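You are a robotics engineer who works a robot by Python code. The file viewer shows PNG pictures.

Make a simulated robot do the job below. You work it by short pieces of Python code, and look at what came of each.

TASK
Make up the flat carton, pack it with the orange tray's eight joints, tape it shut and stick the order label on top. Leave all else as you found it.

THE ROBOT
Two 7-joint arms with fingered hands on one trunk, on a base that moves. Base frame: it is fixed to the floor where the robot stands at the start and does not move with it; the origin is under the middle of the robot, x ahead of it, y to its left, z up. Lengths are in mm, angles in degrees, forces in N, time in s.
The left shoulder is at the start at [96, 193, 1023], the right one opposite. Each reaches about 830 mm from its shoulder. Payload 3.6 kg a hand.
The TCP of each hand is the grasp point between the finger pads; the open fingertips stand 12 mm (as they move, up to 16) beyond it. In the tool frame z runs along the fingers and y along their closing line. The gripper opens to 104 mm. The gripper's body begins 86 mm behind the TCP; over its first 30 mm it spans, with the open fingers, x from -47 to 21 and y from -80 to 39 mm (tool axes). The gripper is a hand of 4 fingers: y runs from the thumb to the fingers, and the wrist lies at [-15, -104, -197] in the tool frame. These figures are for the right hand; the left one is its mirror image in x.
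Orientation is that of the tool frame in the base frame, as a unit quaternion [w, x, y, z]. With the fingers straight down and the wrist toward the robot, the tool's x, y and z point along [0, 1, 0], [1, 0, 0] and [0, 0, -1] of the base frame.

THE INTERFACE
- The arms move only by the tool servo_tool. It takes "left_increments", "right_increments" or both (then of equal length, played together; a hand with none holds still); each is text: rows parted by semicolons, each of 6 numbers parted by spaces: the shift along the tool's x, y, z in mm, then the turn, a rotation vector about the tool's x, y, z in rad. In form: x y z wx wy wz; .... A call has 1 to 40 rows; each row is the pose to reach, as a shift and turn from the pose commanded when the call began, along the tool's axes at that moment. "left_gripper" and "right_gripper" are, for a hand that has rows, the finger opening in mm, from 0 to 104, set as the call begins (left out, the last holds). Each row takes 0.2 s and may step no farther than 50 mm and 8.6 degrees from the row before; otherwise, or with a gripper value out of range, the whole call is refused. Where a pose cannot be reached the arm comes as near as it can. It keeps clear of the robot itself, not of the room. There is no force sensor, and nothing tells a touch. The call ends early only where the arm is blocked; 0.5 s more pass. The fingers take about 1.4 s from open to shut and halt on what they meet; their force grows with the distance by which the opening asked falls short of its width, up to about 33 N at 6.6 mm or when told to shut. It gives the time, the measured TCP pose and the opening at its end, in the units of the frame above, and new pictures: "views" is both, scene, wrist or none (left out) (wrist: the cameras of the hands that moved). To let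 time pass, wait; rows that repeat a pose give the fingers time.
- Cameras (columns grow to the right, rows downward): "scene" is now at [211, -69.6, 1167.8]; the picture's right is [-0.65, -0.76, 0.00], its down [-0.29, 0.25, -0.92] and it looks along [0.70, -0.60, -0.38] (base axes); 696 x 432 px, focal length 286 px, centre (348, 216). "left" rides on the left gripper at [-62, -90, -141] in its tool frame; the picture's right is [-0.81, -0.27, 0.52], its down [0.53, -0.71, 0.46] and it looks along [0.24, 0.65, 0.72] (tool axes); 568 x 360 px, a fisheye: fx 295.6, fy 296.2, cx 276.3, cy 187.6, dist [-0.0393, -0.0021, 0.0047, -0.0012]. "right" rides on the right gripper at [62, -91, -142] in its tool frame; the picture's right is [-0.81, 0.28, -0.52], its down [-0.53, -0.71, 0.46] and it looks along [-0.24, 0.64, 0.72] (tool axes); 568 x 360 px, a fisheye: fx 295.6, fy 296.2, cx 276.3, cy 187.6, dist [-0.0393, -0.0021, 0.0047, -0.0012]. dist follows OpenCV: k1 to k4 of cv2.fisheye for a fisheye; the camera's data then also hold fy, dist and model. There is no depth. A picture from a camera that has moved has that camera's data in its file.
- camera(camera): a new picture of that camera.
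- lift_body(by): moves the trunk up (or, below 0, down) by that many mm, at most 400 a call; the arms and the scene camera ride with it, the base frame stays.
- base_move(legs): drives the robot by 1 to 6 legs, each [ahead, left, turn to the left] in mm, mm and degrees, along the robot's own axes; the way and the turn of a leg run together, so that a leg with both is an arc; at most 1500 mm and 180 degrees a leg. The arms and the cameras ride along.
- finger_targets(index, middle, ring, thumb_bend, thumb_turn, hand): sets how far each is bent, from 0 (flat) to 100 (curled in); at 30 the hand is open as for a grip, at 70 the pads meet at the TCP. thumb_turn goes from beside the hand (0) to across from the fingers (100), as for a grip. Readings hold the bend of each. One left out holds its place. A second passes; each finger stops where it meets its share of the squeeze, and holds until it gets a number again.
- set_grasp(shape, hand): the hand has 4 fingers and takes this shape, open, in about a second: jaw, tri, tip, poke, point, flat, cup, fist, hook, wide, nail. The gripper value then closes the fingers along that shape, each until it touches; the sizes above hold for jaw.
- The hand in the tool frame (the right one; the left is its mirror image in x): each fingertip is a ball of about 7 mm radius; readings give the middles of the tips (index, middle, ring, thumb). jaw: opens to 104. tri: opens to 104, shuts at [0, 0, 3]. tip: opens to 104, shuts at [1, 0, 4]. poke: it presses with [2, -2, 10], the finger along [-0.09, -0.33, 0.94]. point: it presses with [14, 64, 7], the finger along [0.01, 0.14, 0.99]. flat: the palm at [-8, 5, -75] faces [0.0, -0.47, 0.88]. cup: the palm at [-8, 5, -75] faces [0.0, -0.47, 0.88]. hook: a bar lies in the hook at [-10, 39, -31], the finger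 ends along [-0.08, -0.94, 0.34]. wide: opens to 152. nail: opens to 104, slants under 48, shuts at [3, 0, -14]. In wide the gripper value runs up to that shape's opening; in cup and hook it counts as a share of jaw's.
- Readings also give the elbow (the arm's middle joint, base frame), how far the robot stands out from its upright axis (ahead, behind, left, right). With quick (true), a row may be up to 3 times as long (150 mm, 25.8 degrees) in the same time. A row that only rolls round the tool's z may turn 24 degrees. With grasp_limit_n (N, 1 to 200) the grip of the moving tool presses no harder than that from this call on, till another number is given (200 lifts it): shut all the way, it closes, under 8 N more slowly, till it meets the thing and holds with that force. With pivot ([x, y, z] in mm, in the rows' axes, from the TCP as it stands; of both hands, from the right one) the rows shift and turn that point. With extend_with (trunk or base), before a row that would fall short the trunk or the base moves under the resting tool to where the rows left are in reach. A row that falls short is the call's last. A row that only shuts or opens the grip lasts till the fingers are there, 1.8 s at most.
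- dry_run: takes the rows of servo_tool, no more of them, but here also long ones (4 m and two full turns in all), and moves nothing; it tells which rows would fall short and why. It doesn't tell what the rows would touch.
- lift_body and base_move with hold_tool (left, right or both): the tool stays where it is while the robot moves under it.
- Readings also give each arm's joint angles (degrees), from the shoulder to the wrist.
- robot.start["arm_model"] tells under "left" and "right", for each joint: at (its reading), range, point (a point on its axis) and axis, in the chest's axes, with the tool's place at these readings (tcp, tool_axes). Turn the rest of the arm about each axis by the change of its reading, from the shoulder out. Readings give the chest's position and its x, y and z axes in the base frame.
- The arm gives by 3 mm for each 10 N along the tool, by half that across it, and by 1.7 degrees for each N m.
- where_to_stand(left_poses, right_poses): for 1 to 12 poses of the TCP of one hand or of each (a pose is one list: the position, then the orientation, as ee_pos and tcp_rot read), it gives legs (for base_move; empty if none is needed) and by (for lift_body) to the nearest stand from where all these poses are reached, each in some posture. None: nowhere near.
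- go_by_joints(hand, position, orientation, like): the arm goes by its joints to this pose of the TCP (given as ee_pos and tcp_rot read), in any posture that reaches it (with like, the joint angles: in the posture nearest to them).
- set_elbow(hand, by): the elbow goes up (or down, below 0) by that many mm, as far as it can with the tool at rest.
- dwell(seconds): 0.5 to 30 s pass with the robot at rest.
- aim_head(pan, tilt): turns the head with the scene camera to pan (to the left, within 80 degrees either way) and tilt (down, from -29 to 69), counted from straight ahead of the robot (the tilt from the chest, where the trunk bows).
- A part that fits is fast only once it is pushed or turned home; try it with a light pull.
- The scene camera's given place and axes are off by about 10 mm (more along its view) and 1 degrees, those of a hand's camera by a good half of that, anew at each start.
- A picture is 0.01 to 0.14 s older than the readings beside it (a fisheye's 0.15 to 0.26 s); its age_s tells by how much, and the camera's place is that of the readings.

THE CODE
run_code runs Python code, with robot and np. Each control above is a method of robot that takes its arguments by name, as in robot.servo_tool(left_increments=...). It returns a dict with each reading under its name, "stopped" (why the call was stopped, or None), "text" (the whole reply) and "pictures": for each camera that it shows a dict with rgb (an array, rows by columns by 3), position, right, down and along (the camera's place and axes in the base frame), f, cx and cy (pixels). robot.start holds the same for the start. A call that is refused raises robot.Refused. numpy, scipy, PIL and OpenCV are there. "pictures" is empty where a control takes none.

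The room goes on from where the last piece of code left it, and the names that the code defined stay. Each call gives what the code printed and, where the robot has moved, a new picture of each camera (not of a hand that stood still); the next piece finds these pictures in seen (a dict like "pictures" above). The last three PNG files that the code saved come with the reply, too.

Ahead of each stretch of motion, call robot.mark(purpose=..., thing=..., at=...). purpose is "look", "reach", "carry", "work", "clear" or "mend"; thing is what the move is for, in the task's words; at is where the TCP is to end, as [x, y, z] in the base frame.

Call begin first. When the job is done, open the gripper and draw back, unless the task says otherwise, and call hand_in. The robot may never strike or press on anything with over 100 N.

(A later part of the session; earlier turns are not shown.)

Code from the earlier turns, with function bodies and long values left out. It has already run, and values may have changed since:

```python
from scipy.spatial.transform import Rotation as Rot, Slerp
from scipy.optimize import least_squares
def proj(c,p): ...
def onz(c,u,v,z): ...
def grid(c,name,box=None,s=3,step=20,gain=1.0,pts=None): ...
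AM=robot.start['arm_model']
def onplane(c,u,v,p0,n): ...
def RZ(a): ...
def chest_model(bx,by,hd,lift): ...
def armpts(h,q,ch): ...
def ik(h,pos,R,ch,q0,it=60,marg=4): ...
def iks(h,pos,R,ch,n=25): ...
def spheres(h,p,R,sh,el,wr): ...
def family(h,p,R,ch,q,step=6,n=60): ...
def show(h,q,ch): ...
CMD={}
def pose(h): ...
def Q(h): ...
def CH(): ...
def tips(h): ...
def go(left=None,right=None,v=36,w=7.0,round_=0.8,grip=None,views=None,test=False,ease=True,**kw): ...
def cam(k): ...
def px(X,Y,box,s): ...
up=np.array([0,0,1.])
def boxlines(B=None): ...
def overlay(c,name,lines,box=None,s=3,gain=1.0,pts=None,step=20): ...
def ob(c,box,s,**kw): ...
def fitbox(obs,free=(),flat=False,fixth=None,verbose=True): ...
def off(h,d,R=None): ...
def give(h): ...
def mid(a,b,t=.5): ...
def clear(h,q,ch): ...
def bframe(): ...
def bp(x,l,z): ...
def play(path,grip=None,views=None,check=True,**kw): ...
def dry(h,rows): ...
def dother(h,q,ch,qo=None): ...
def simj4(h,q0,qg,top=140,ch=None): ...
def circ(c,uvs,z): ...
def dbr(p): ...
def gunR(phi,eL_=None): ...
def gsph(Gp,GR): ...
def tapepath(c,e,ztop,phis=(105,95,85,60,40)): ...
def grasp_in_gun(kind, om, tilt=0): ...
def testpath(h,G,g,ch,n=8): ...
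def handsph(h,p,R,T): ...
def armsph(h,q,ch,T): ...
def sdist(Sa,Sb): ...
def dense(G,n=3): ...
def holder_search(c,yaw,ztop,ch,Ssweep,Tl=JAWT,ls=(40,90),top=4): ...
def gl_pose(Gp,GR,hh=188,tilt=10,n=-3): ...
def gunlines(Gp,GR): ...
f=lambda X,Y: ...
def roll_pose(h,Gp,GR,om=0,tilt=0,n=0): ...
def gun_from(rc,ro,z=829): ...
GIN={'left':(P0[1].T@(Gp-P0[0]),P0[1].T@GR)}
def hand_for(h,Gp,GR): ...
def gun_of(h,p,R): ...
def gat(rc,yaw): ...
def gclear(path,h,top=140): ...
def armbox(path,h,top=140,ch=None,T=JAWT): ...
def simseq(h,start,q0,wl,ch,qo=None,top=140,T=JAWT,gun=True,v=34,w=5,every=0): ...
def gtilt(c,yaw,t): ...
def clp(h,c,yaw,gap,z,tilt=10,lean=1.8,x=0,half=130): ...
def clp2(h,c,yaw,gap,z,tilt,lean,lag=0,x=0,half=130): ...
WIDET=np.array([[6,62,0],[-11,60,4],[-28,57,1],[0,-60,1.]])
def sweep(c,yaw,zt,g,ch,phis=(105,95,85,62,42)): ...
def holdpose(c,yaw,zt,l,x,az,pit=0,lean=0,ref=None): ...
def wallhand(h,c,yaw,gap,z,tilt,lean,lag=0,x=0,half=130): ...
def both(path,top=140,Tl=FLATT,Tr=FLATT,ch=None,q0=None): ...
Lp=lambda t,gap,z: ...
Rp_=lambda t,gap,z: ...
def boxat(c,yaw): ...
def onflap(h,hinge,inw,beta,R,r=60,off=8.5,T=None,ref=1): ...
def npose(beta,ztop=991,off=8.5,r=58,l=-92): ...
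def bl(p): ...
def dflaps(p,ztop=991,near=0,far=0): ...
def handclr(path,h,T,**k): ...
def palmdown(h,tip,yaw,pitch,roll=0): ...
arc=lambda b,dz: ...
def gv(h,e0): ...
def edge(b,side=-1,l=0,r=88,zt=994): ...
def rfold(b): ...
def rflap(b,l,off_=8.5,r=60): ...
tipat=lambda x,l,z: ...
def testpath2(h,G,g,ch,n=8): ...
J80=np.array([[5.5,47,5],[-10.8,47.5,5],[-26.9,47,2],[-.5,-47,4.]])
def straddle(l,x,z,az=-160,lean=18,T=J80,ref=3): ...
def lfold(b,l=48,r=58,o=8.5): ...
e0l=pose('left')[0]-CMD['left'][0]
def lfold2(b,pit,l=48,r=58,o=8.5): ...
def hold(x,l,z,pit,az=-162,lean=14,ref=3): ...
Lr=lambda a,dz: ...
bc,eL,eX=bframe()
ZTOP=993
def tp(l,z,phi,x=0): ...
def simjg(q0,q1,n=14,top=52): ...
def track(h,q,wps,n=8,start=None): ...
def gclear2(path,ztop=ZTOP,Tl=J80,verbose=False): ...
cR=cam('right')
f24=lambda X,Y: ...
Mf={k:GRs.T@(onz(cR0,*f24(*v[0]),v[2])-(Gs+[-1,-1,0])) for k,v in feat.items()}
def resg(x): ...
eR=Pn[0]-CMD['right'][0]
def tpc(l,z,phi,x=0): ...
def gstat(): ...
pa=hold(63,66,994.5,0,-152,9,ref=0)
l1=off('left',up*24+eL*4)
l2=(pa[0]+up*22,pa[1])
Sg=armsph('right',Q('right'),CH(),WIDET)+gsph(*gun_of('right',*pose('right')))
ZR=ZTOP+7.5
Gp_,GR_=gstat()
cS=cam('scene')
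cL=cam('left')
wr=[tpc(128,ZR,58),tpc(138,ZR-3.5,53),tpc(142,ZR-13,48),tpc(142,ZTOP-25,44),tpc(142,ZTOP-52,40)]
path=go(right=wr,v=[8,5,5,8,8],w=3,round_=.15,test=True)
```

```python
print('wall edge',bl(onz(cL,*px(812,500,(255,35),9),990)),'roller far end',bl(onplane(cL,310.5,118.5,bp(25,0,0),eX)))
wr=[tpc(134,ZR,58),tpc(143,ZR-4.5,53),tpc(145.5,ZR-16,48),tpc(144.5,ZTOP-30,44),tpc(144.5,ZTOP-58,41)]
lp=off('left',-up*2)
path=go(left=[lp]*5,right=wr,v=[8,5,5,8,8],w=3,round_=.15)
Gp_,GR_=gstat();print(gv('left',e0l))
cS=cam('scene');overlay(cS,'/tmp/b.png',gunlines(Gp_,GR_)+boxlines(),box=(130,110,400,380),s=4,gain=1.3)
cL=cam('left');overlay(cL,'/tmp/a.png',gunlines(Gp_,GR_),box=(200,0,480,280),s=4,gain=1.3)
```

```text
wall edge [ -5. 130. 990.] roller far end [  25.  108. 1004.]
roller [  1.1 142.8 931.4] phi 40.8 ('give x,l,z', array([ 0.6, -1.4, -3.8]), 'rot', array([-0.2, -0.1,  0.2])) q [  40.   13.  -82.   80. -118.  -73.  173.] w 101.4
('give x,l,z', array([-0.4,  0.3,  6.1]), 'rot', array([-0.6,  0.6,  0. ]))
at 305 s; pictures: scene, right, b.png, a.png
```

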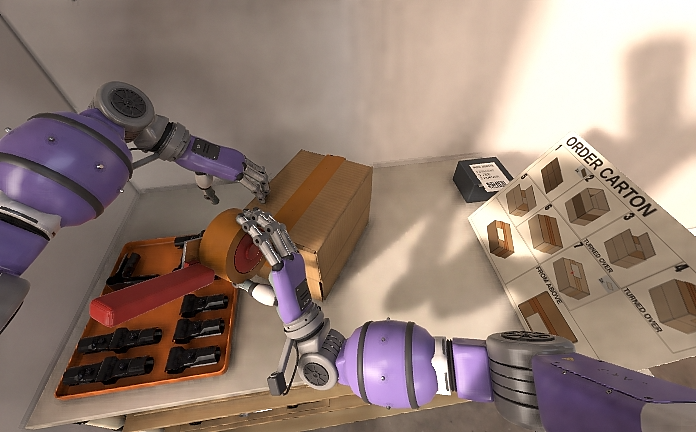

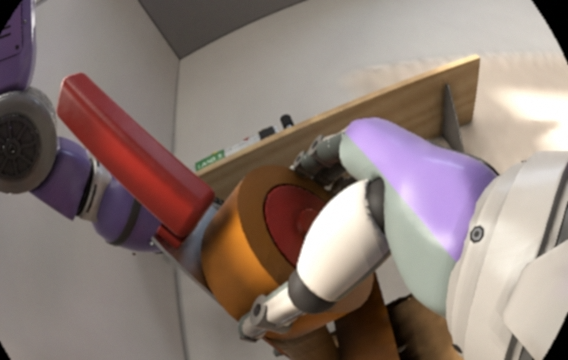

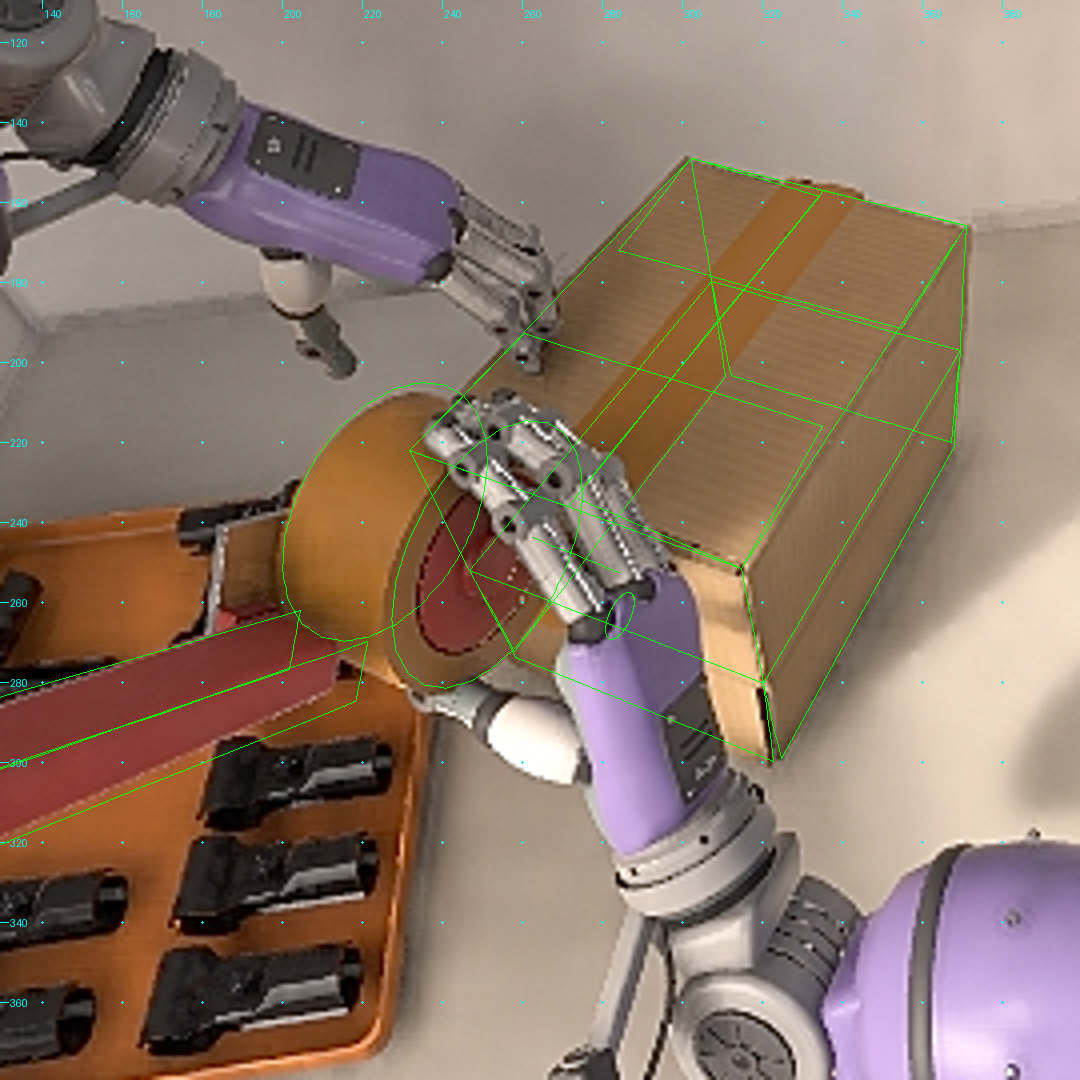

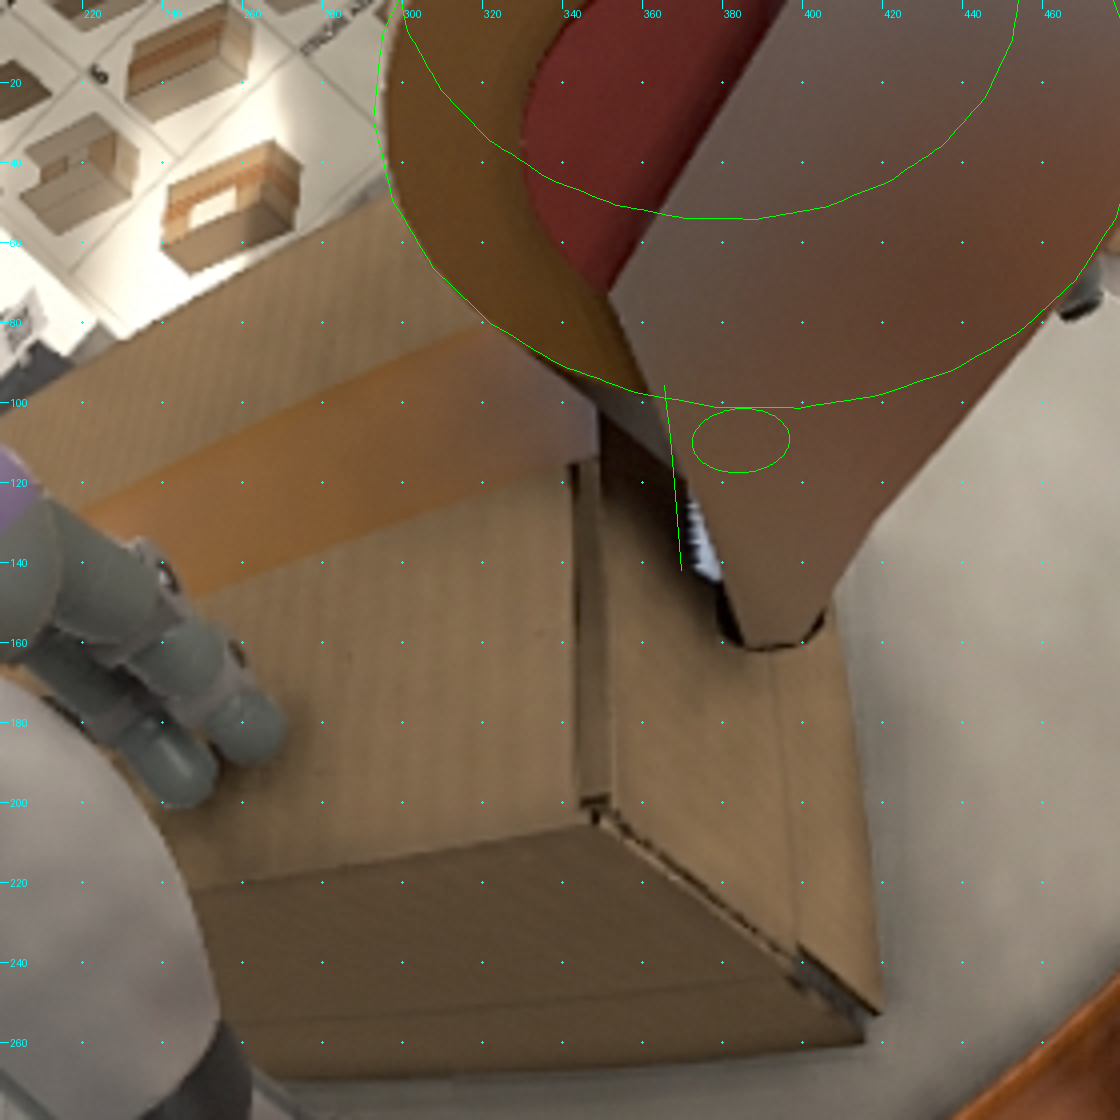

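```python
grid(cL,'/tmp/a.png',box=(335,90,425,180),s=11,gain=1.8,step=10,pts=[Gp_+GR_[:,2]*-25,bp(25,131,932),bp(25,131,955),bp(25,131,990),bp(25,131,891)])
print(bl(onplane(cL,392,152,bp(25,0,0),eX)),bl(onplane(cL,374,142,bp(25,0,0),eX)))
```

```text
[ 25. 145. 934.] [ 25. 137. 955.]
at 305 s; pictures: a.png
```

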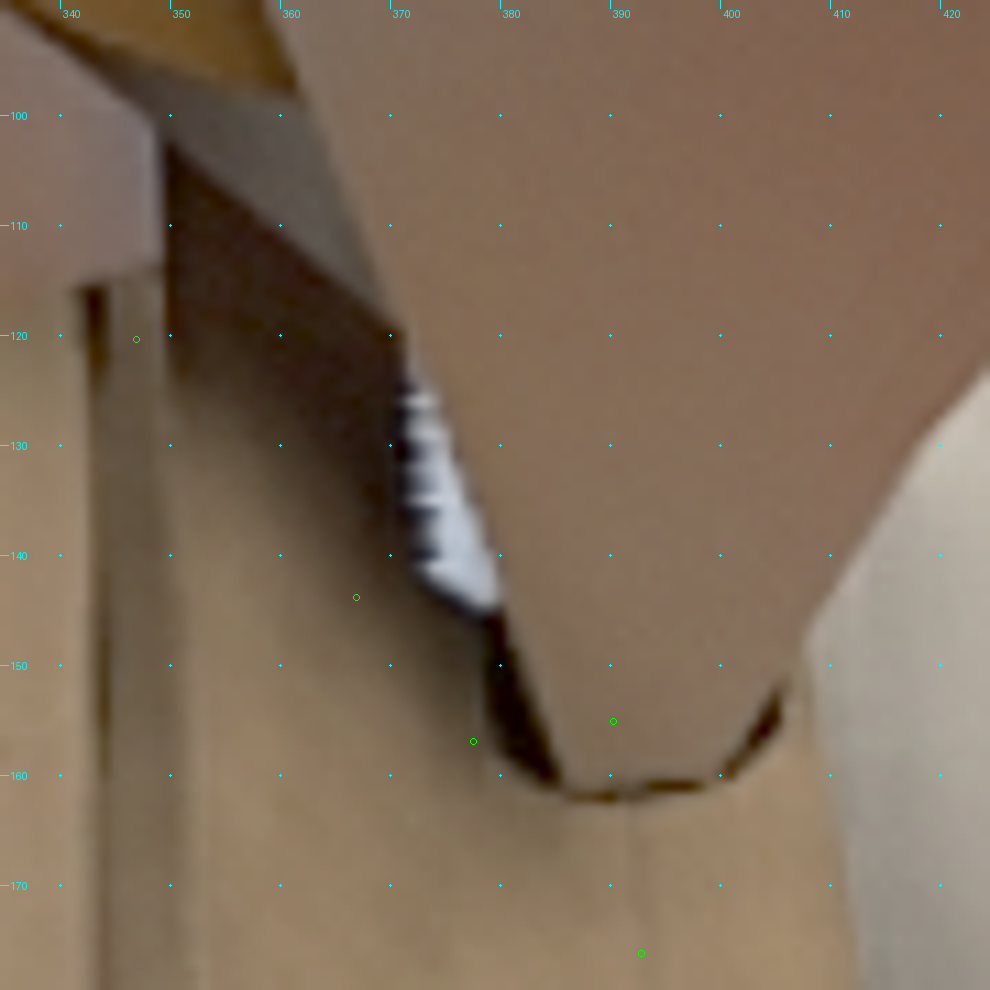

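```python
go(right=[tpc(141,ZTOP-60,41),tpc(141,ZTOP-72,41)],v=5,round_=.15);gstat()
path=go(right=[tpc(141.5,ZTOP-72,50),tpc(144,ZTOP-73,62)],w=4,round_=.15);Gp_,GR_=gstat();print(gv('left',e0l))
cL=cam('left');overlay(cL,'/tmp/a.png',gunlines(Gp_,GR_),box=(280,40,460,220),s=6,gain=1.7)
cR=cam('right');grid(cR,'/tmp/b.png',s=2.2,gain=1.5)
```

```text
roller [  1.1 140.7 917.8] phi 41.1 ('give x,l,z', array([ 0.8, -0.6, -3.1]), 'rot', array([ 0.1, -0.1,  0.1])) q [  46.   12.  -92.   76. -110.  -81.  173.] w 100.4
Traceback (most recent call last):
  File "code184", line 3, in <module>
    path=go(right=[tpc(141.5,ZTOP-72,50),tpc(144,ZTOP-73,62)],w=4,round_=.15);Gp_,GR_=gstat();print(gv('left',e0l))
  File "code19", line 62, in go
    return play(path,grip,views,**kw)
  File "code87", line 6, in play
    if 'would fall short' in t: raise RuntimeError(t[:500])
                                ^^^^^^^^^^^^^^^^^^^^^^^^^^^
RuntimeError: right hand would fall short: row 4, 5, 6, 7, 8 (row 4: joint 7 at its end (1 is at the shoulder); short by 4.0 mm and 2.0 degrees; another posture of the arm reaches the last pose; with extend_with the robot looks for a place from which the rows are in reach)
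right fingertips at the last pose, as now bent (base frame): [[575.0, -1.0, 1090.0], [588.0, -5.0, 1077.0], [593.0, -13.0, 1063.0], [527.0, 69.0, 1009.0]]
at 307 s; pictures: scene, right
```

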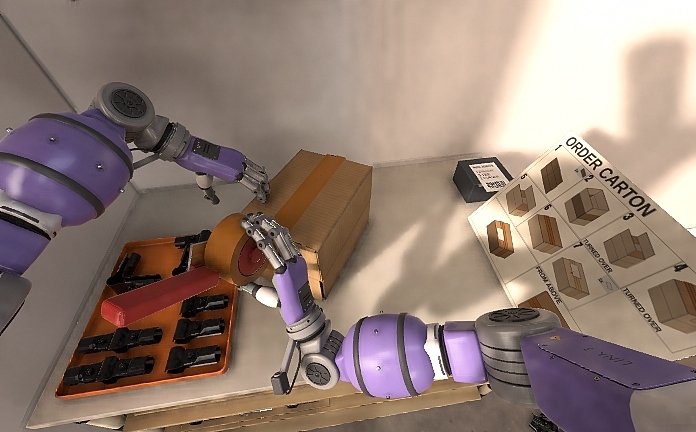

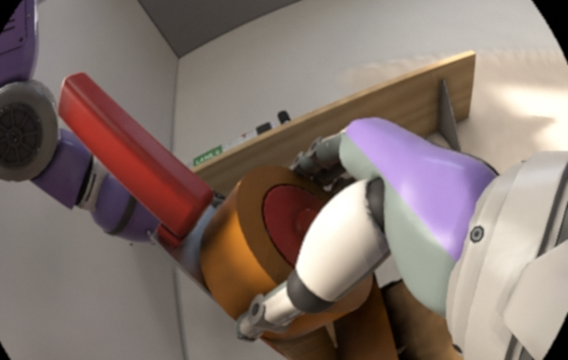

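```python
ch=CH();tg=tpc(144,ZTOP-73,62)
for nm,pp in (('now',CMD['right']),('tilt',tg)):
    q,e=ik('right',*pp,ch,Q('right'),marg=0);print(nm,round(e,1))
    for qq in family('right',*pp,ch,q,step=12,n=8): show('right',qq,ch)
for q in iks('right',*tg,ch,12): show('right',q,ch)
```

```text
now 0.2
    right [  47.   13.  -93.   76. -109.  -82.  172.] el [ 303. -295. 1029.] marg 0 {'table': (33, 'fore')}
    right [  54.   11. -104.   76. -100.  -90.  170.] el [ 331. -290. 1048.] marg 2 {'table': (33, 'fore')}
    right [  59.   10. -112.   76.  -94.  -95.  169.] el [ 347. -283. 1062.] marg 3 {'table': (33, 'fore')}
    right [  63.    8. -119.   76.  -87. -100.  169.] el [ 363. -273. 1076.] marg 3 {'table': (33, 'fore')}
    right [  67.    5. -126.   76.  -81. -105.  170.] el [ 376. -261. 1091.] marg 2 {'table': (33, 'fore')}
    right [  54.   11. -104.   76. -100.  -90.  170.] el [ 331. -290. 1048.] marg 2 {'table': (33, 'fore')}
tilt 11.6
    right [ 51.  16. -96.  89. -86. -83. 172.] el [ 320. -316. 1045.] marg 0 {'table': (78, 'fore')}
    right [  3. -19. -18.  86. -14.  40.  52.] el [ 108. -146.  996.] marg 4 {'table': (72, 'fore')}
    right [  63.   12. -113.   86.  105.   97.   -2.] el [ 365. -295. 1082.] marg 18 {'table': (72, 'fore')}
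    right [  13.   -0.  -41.   86. -145.  -44. -163.] el [ 156. -235.  977.] marg 9 {'table': (72, 'fore')}
    right [  3. -19. -18.  86. -14.  40.  52.] el [ 108. -146.  996.] marg 4 {'table': (72, 'fore')}
    right [  3. -19. -18.  86. -14.  40.  52.] el [ 108. -146.  996.] marg 4 {'table': (72, 'fore')}
    right [  3. -19. -18.  86. -14.  40.  51.] el [ 108. -146.  996.] marg 4 {'table': (72, 'fore')}
    right [  16.    3.  -46.   86. -137.  -47. -168.] el [ 170. -251.  978.] marg 4 {'table': (72, 'fore')}
    right [  9.  -6. -33.  86.  20.  40.  28.] el [ 135. -207.  979.] marg 17 {'table': (72, 'fore')}
    right [ 17.   4. -47.  86.  45.  48.  11.] el [ 175. -255.  978.] marg 27 {'table': (73, 'fore')}
at 307 s; pictures: none, as the robot has not moved
```

```python
def tpy(l,z,phi,yaw=0,roll=0,x=0):
    p,R=hand_for('right',bp(x,l,z),RZ(yaw)@Rot.from_rotvec(eL*np.radians(roll)).as_matrix()@gunR(phi));return p-eR,R
def q7min(pp,ch):
    best=999
    AM['right']['range'][6][1]=200
    try:
        q,e=ik('right',*pp,ch,np.array([56,12,-106,80,-95,-90,175.]),marg=0)
        F=family('right',*pp,ch,q,step=8,n=10);k=np.argmin([f[6] for f in F]);best=(round(F[k][6],1),np.round(armpts('right',F[k],ch)[3]).tolist())
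    finally: AM['right']['range'][6][1]=172
    return best
for phi in (50,56,62,70):
    print(phi,q7min(tpy(144,ZTOP-73,phi),ch),'yaw+6',q7min(tpy(144,ZTOP-73,phi,6),ch)[0],'yaw-6',q7min(tpy(144,ZTOP-73,phi,-6),ch)[0],'roll+6',q7min(tpy(144,ZTOP-73,phi,0,6),ch)[0],'roll-6',q7min(tpy(144,ZTOP-73,phi,0,-6),ch)[0],'lift-50',q7min(tpy(144,ZTOP-73,phi),chest_model(105.5,-65.5,0,210))[0])
```

```text
50 (np.float64(172.5), [347.0, -291.0, 1063.0]) yaw+6 178.0 yaw-6 167.5 roll+6 167.0 roll-6 177.8 lift-50 162.9
56 (np.float64(174.4), [335.0, -301.0, 1053.0]) yaw+6 179.9 yaw-6 169.5 roll+6 168.2 roll-6 180.3 lift-50 164.6
62 (np.float64(176.0), [307.0, -311.0, 1034.0]) yaw+6 181.5 yaw-6 171.2 roll+6 168.9 roll-6 182.5 lift-50 165.9
70 (np.float64(177.5), [291.0, -316.0, 1025.0]) yaw+6 182.7 yaw-6 173.0 roll+6 169.0 roll-6 185.0 lift-50 166.6
at 307 s; pictures: none, as the robot has not moved
```

```python
path=go(right=[tpy(141.5,ZTOP-72,50,0,4.5),tpy(144,ZTOP-73,62,0,7.5)],w=4,round_=.15);Gp_,GR_=gstat();print(gv('left',e0l))
cL=cam('left');overlay(cL,'/tmp/a.png',gunlines(Gp_,GR_),box=(280,40,460,220),s=6,gain=1.7)
cR=cam('right');grid(cR,'/tmp/b.png',s=2.2,gain=1.5)
```

```text
roller [  1.4 147.2 919.5] phi 61.6 ('give x,l,z', array([ 0.2,  3.7, -0.4]), 'rot', array([-0.2, -0.5,  0.2])) q [ 44.  16. -83.  91. -90. -69. 167.] w 100.3
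('give x,l,z', array([ 0.5, -1.4,  4.2]), 'rot', array([-0.9,  0.6,  0.5]))
at 309 s; pictures: scene, right, a.png, b.png
```

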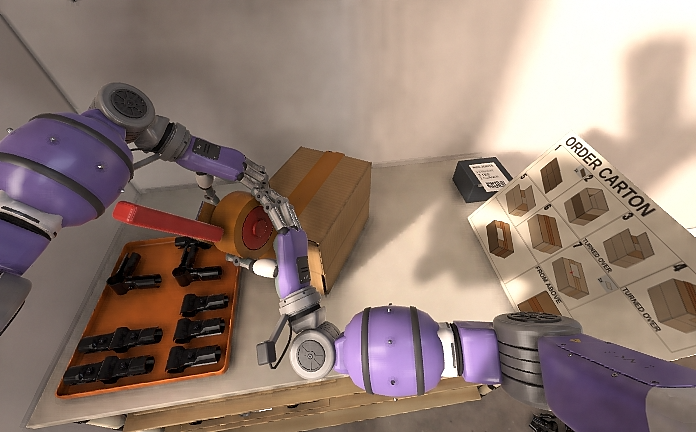

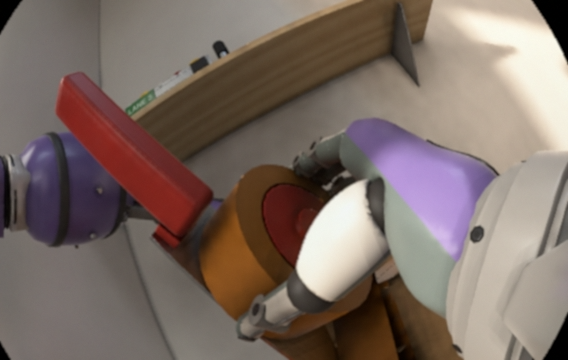

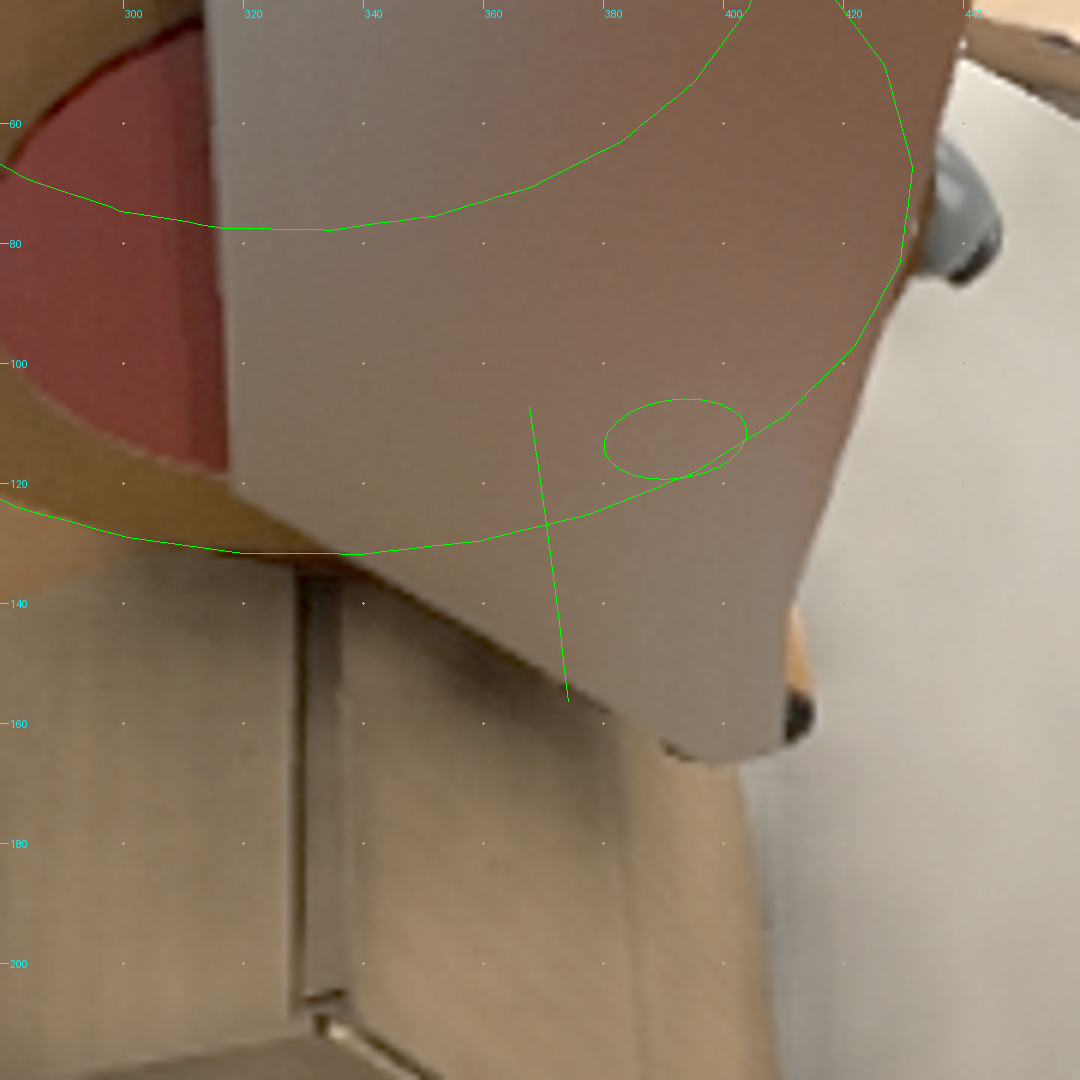

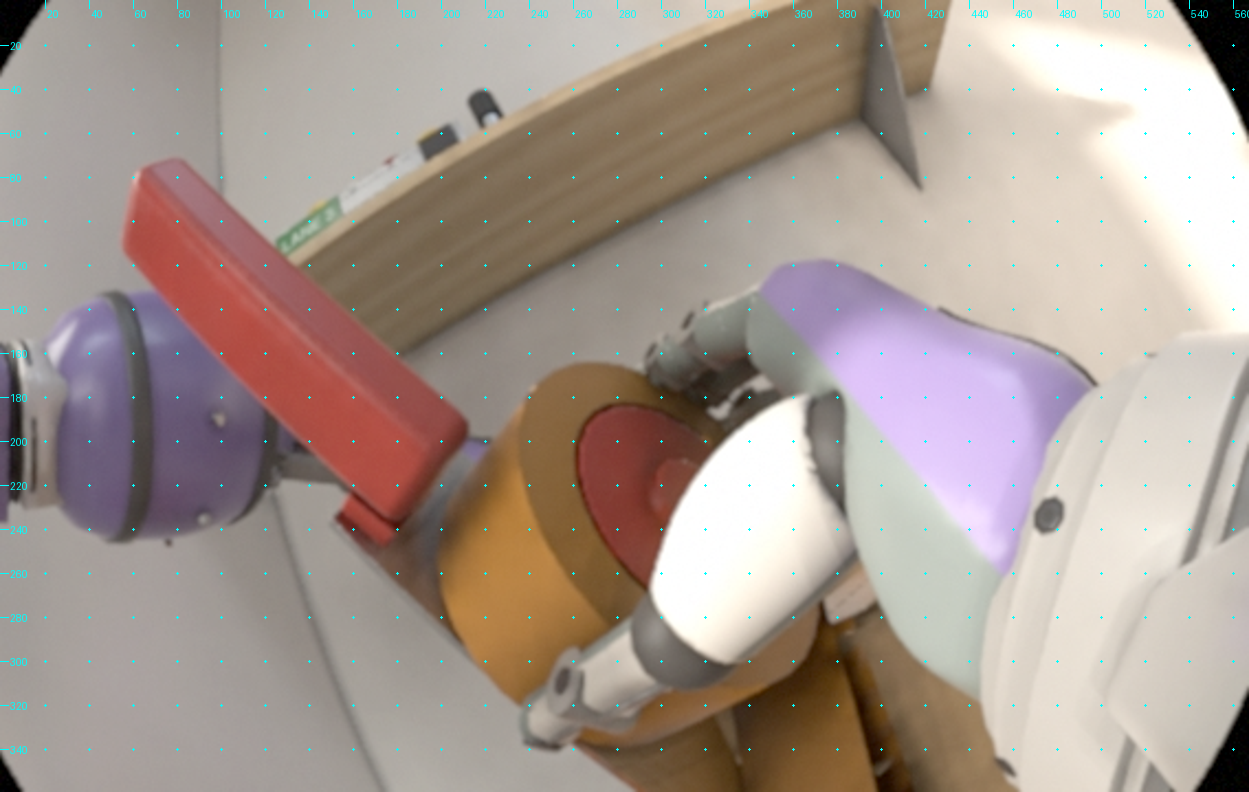

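```python
go(right=[tpy(170,ZTOP-78,62,0,7.5)],v=8);Gp_,GR_=gstat();print(gv('left',e0l))
cL=cam('left');overlay(cL,'/tmp/a.png',gunlines(Gp_,GR_),box=(280,40,500,230),s=5,gain=1.7)
cR=cam('right');grid(cR,'/tmp/b.png',box=(280,220,480,360),s=6,gain=1.7)
cS=cam('scene');grid(cS,'/tmp/c.png',box=(160,130,400,340),s=4.5,gain=1.4)
```

```text
roller [  2.  168.  911.4] phi 61.3 ('give x,l,z', array([ 1.8, -1. , -3.7]), 'rot', array([-0.5, -0.1, -0.1])) q [ 42.  14. -84.  90. -92. -70. 165.] w 100.4
('give x,l,z', array([-0.1, -1.3,  5.8]), 'rot', array([-0.6,  0.6,  0.1]))
at 310 s; pictures: scene, right, a.png, b.png, c.png
```

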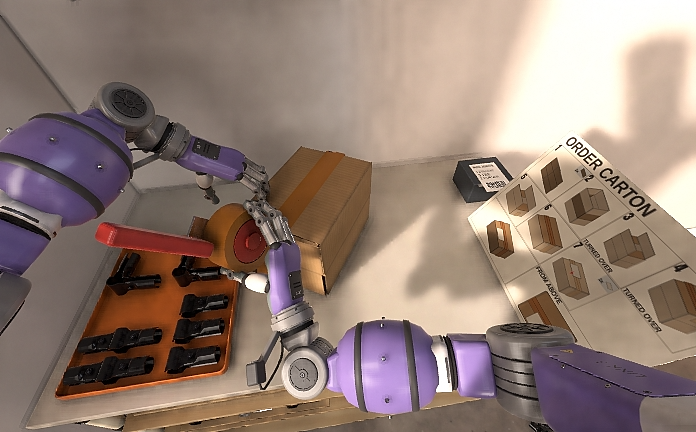

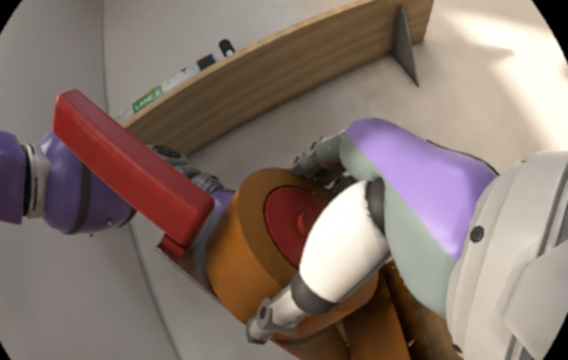

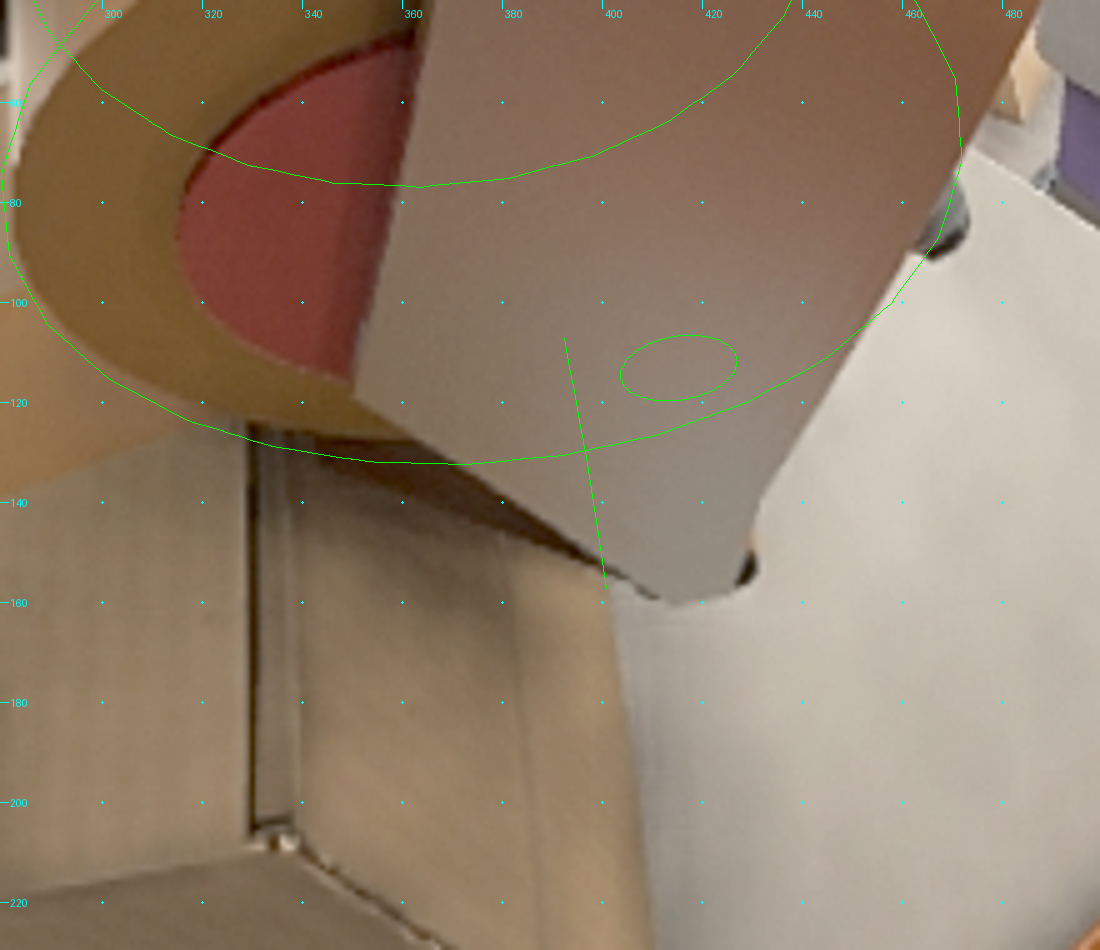

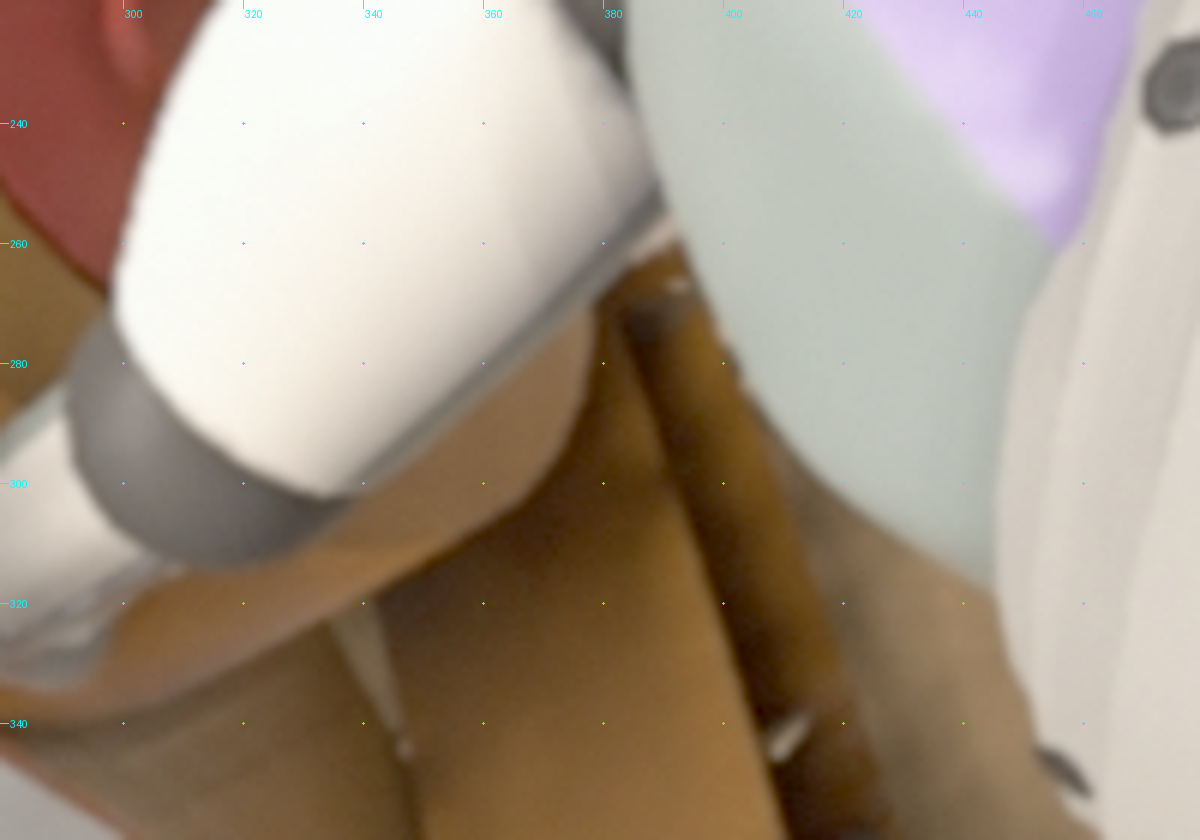

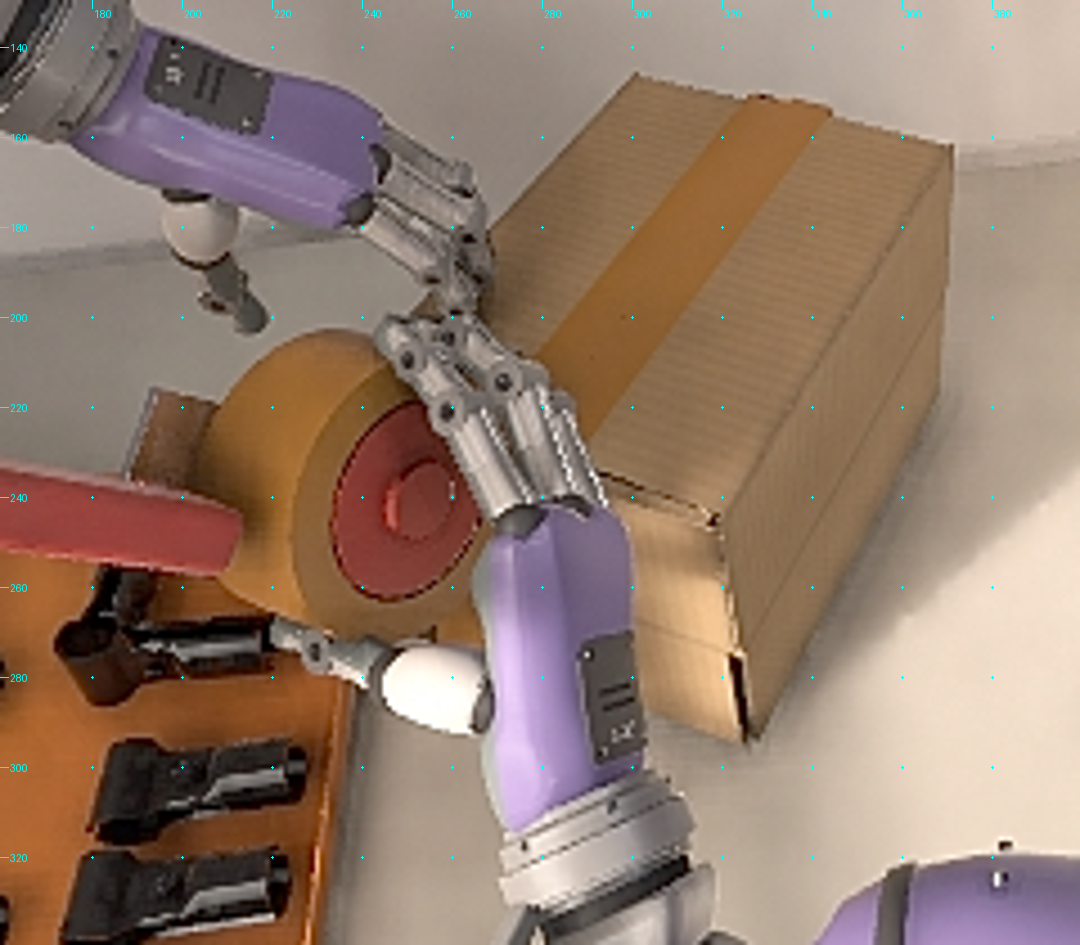

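```python
bxx=(280,40,500,230)
# carton shift from scene
obs=ob(cS,(160,130,400,340),4.5,Dm=(636,73),Cm=(953,146),Bm=(716,522),Bp=(737,652),BCp=(757,739),CBp=(941,395))+ob(cL,bxx,5,Am=(285,835))
fitbox(obs,flat=True,fixth=88.1);bc,eL,eX=bframe();yawb=np.degrees(np.arctan2(eX[1],eX[0]));print(np.round(bc,1),round(yawb,1))
Gp_,GR_=gun_of('right',*pose('right'));print(bl(Gp_))
pl0=Gp_+GR_[:,2]*-28
for nm,uv in dict(corner=(353,398),mid=(500,490),nose1=(660,600),nose2=(735,588),kink=(762,500),lead=(910,255),rollerR=(757,568)).items():
    P=onplane(cL,*px(*uv,bxx,5),pl0,GR_[:,2]);print(nm,np.round(GR_.T@(P-Gp_),1),bl(P))
grid(cL,'/tmp/a.png',s=2.4,gain=1.5);grid(cR,'/tmp/b.png',s=2.4,gain=1.5)
```

```text
th 88.1 rms 0.54 {'AB-': 91, 'CD-': 92, 'AD-': 90, 'BC-': 90} {'A': [632.0, 86.0, 940.0], 'B': [536.0, -66.0, 940.0], 'C': [751.0, -212.0, 940.0], 'D': [847.0, -60.0, 940.0]} axis [0.0, -0.0, -1.0]
  off: []
[691.2 -62.8 939.7] 55.9
[  3. 180. 911.]
corner [ 70.6  80.  -28. ] [  44.  155. 1011.]
mid [ 49.1  53.7 -28. ] [ 40. 162. 978.]
nose1 [ 16.1  12.5 -28. ] [ 33. 171. 926.]
nose2 [  3.4  16.7 -28. ] [ 33. 184. 924.]
kink [  7.8  48.9 -28. ] [ 38. 196. 954.]
lead [  5.1 110.3 -28. ] [  45.  227. 1006.]
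rollerR [  1.6  24.6 -28. ] [ 34. 190. 930.]
at 310 s; pictures: a.png, b.png
```

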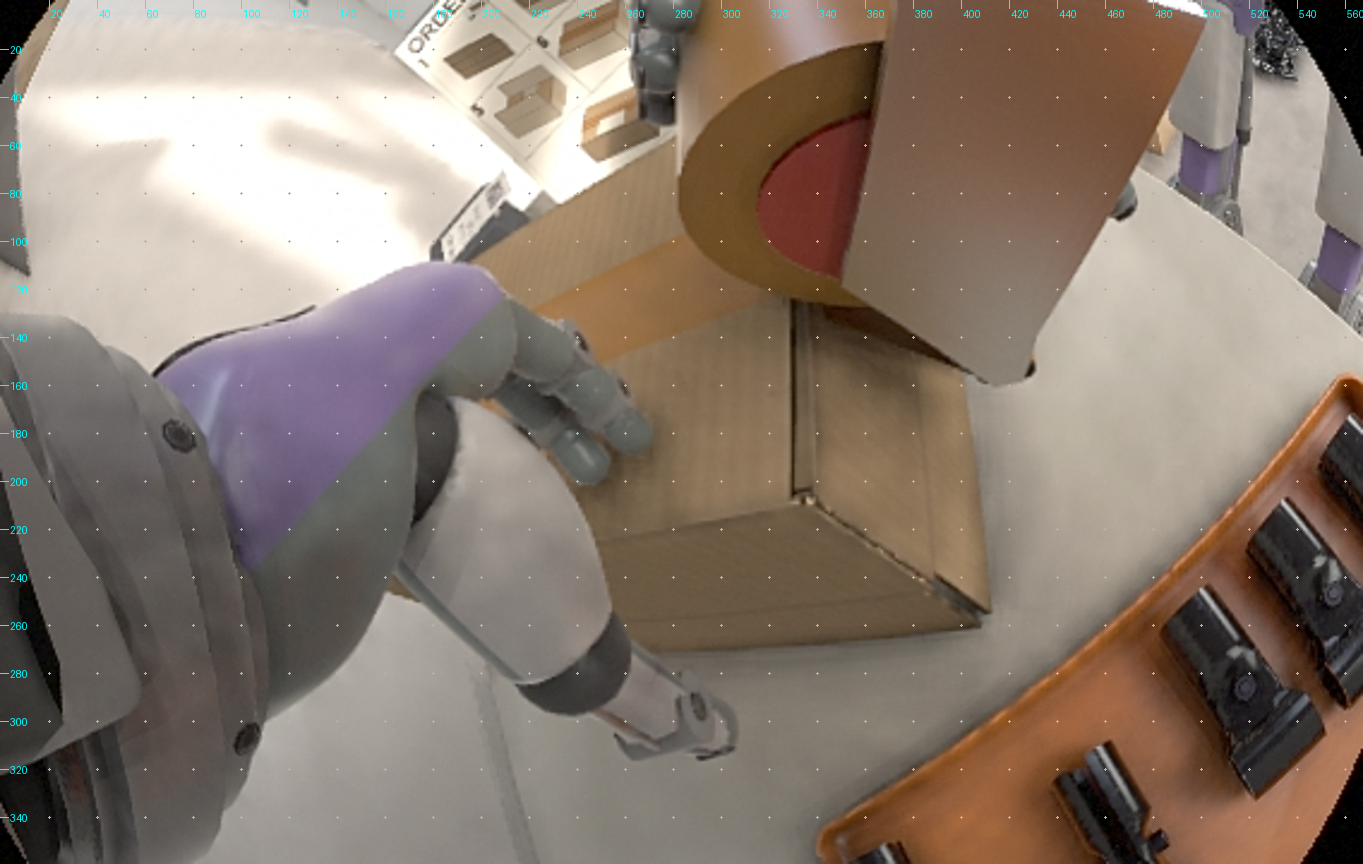

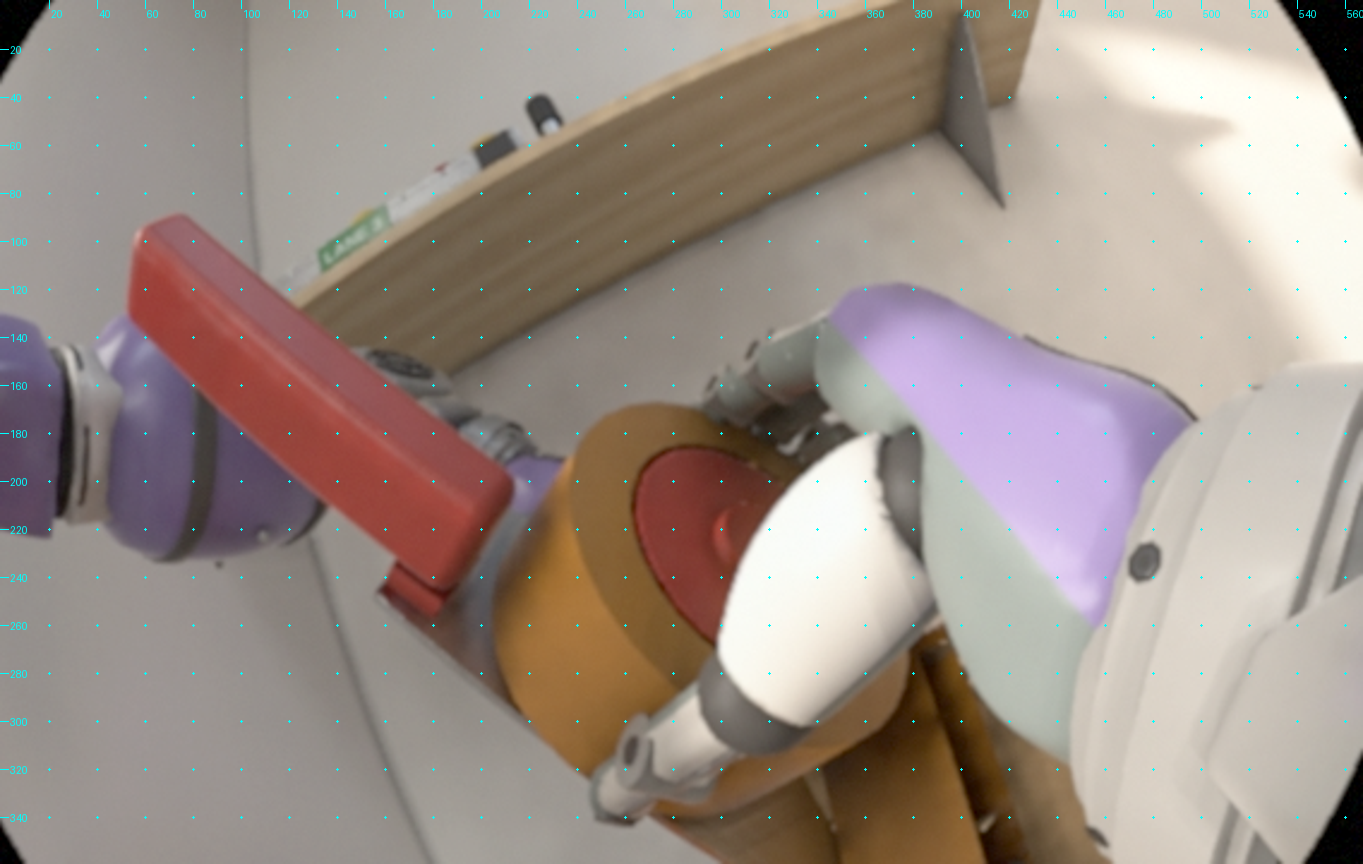

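```python
def fitgun(uvR,extra=(),cR_=None,verbose=True):
    Gp_,GR_=gun_of('right',*pose('right'));c0=Gp_+GR_@[54,110,0];cc=cR_ or cR
    def mk(x): R=GR_@Rot.from_rotvec(x[3:]).as_matrix();return c0+x[:3]-R@[54,110,0],R
    def res(x):
        p,R=mk(x);r=[]
        for k,v in uvR.items(): r+=list(proj(cc,p+R@Mf[k])-f24(*v))
        for c,m,uv in extra: r+=list((proj(c,p+R@np.array(m,float))-np.array(uv))*.7)
        return np.r_[r,x[:3]*.25]
    s=least_squares(res,np.zeros(6),loss='soft_l1');p,R=mk(s.x)
    if verbose: print('shift',np.round(GR_.T@s.x[:3],1),'rot(U,H,N)',np.round(np.degrees(s.x[3:]),1),'res',np.round(s.fun[:-3],1),'roller',bl(p))
    Pn=pose('right');GIN['right']=(Pn[1].T@(p-Pn[0]),Pn[1].T@R);return p,R
GINold=GIN['right']
Gp_,GR_=fitgun(dict(h1=(137,232),h2=(183,214),h3=(128,308),pl=(377,593),h4=(514,480),hubL=(632,505),hubT=(698,447)),[(cS,(54,110,25),px(410,502,(160,130),4.5))])
pl0=Gp_+GR_[:,2]*-28
for nm,uv in dict(corner=(353,398),mid=(500,490),nose1=(660,600),nose2=(735,588),kink=(762,500),lead=(910,255),rollerR=(757,568)).items():
    P=onplane(cL,*px(*uv,bxx,5),pl0,GR_[:,2]);print(nm,np.round(GR_.T@(P-Gp_),1),bl(P))
print('H',np.round([GR_[:,1]@eX,GR_[:,1]@eL,GR_[2,1]],2),'N',np.round([GR_[:,2]@eX,GR_[:,2]@eL,GR_[2,2]],2))
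print('tips in gun frame',[np.round(GR_.T@(t-Gp_)-[54,110,0]).tolist() for t in tips('right')])
overlay(cL,'/tmp/a.png',gunlines(Gp_,GR_),box=(260,0,520,230),s=4.5,gain=1.5);overlay(cS,'/tmp/c.png',gunlines(Gp_,GR_),box=(80,130,400,340),s=4,gain=1.4)
```

```text
shift [-0.9  0.6  2.3] rot(U,H,N) [-3.  -2.2  2. ] res [ 0.1 -0.6  0.  -0.4  0.8  0.5 -0.1  0.5 -0.4  0.6  0.8  0.5 -5.5 -2.3  1.7 -0.3] roller [ -3. 177. 913.]
corner [ 68.6  72.1 -28. ] [  38.  152. 1004.]
mid [ 44.8  44.1 -28. ] [ 33. 158. 968.]
nose1 [  7.6  -0.7 -28. ] [ 25. 168. 911.]
nose2 [ -5.1   6.3 -28. ] [ 26. 182. 911.]
kink [  2.1  43.7 -28. ] [ 33. 195. 946.]
lead [  4.6 112.5 -28. ] [  45.  227. 1006.]
rollerR [ -6.2  16.  -28. ] [ 28. 188. 919.]
H [0.2 0.5 0.8] N [-1.   0.1  0.2]
tips in gun frame [[51.0, 28.0, 12.0], [56.0, 12.0, 8.0], [59.0, -5.0, 11.0], [-58.0, -6.0, -13.0]]
at 310 s; pictures: a.png, c.png
```

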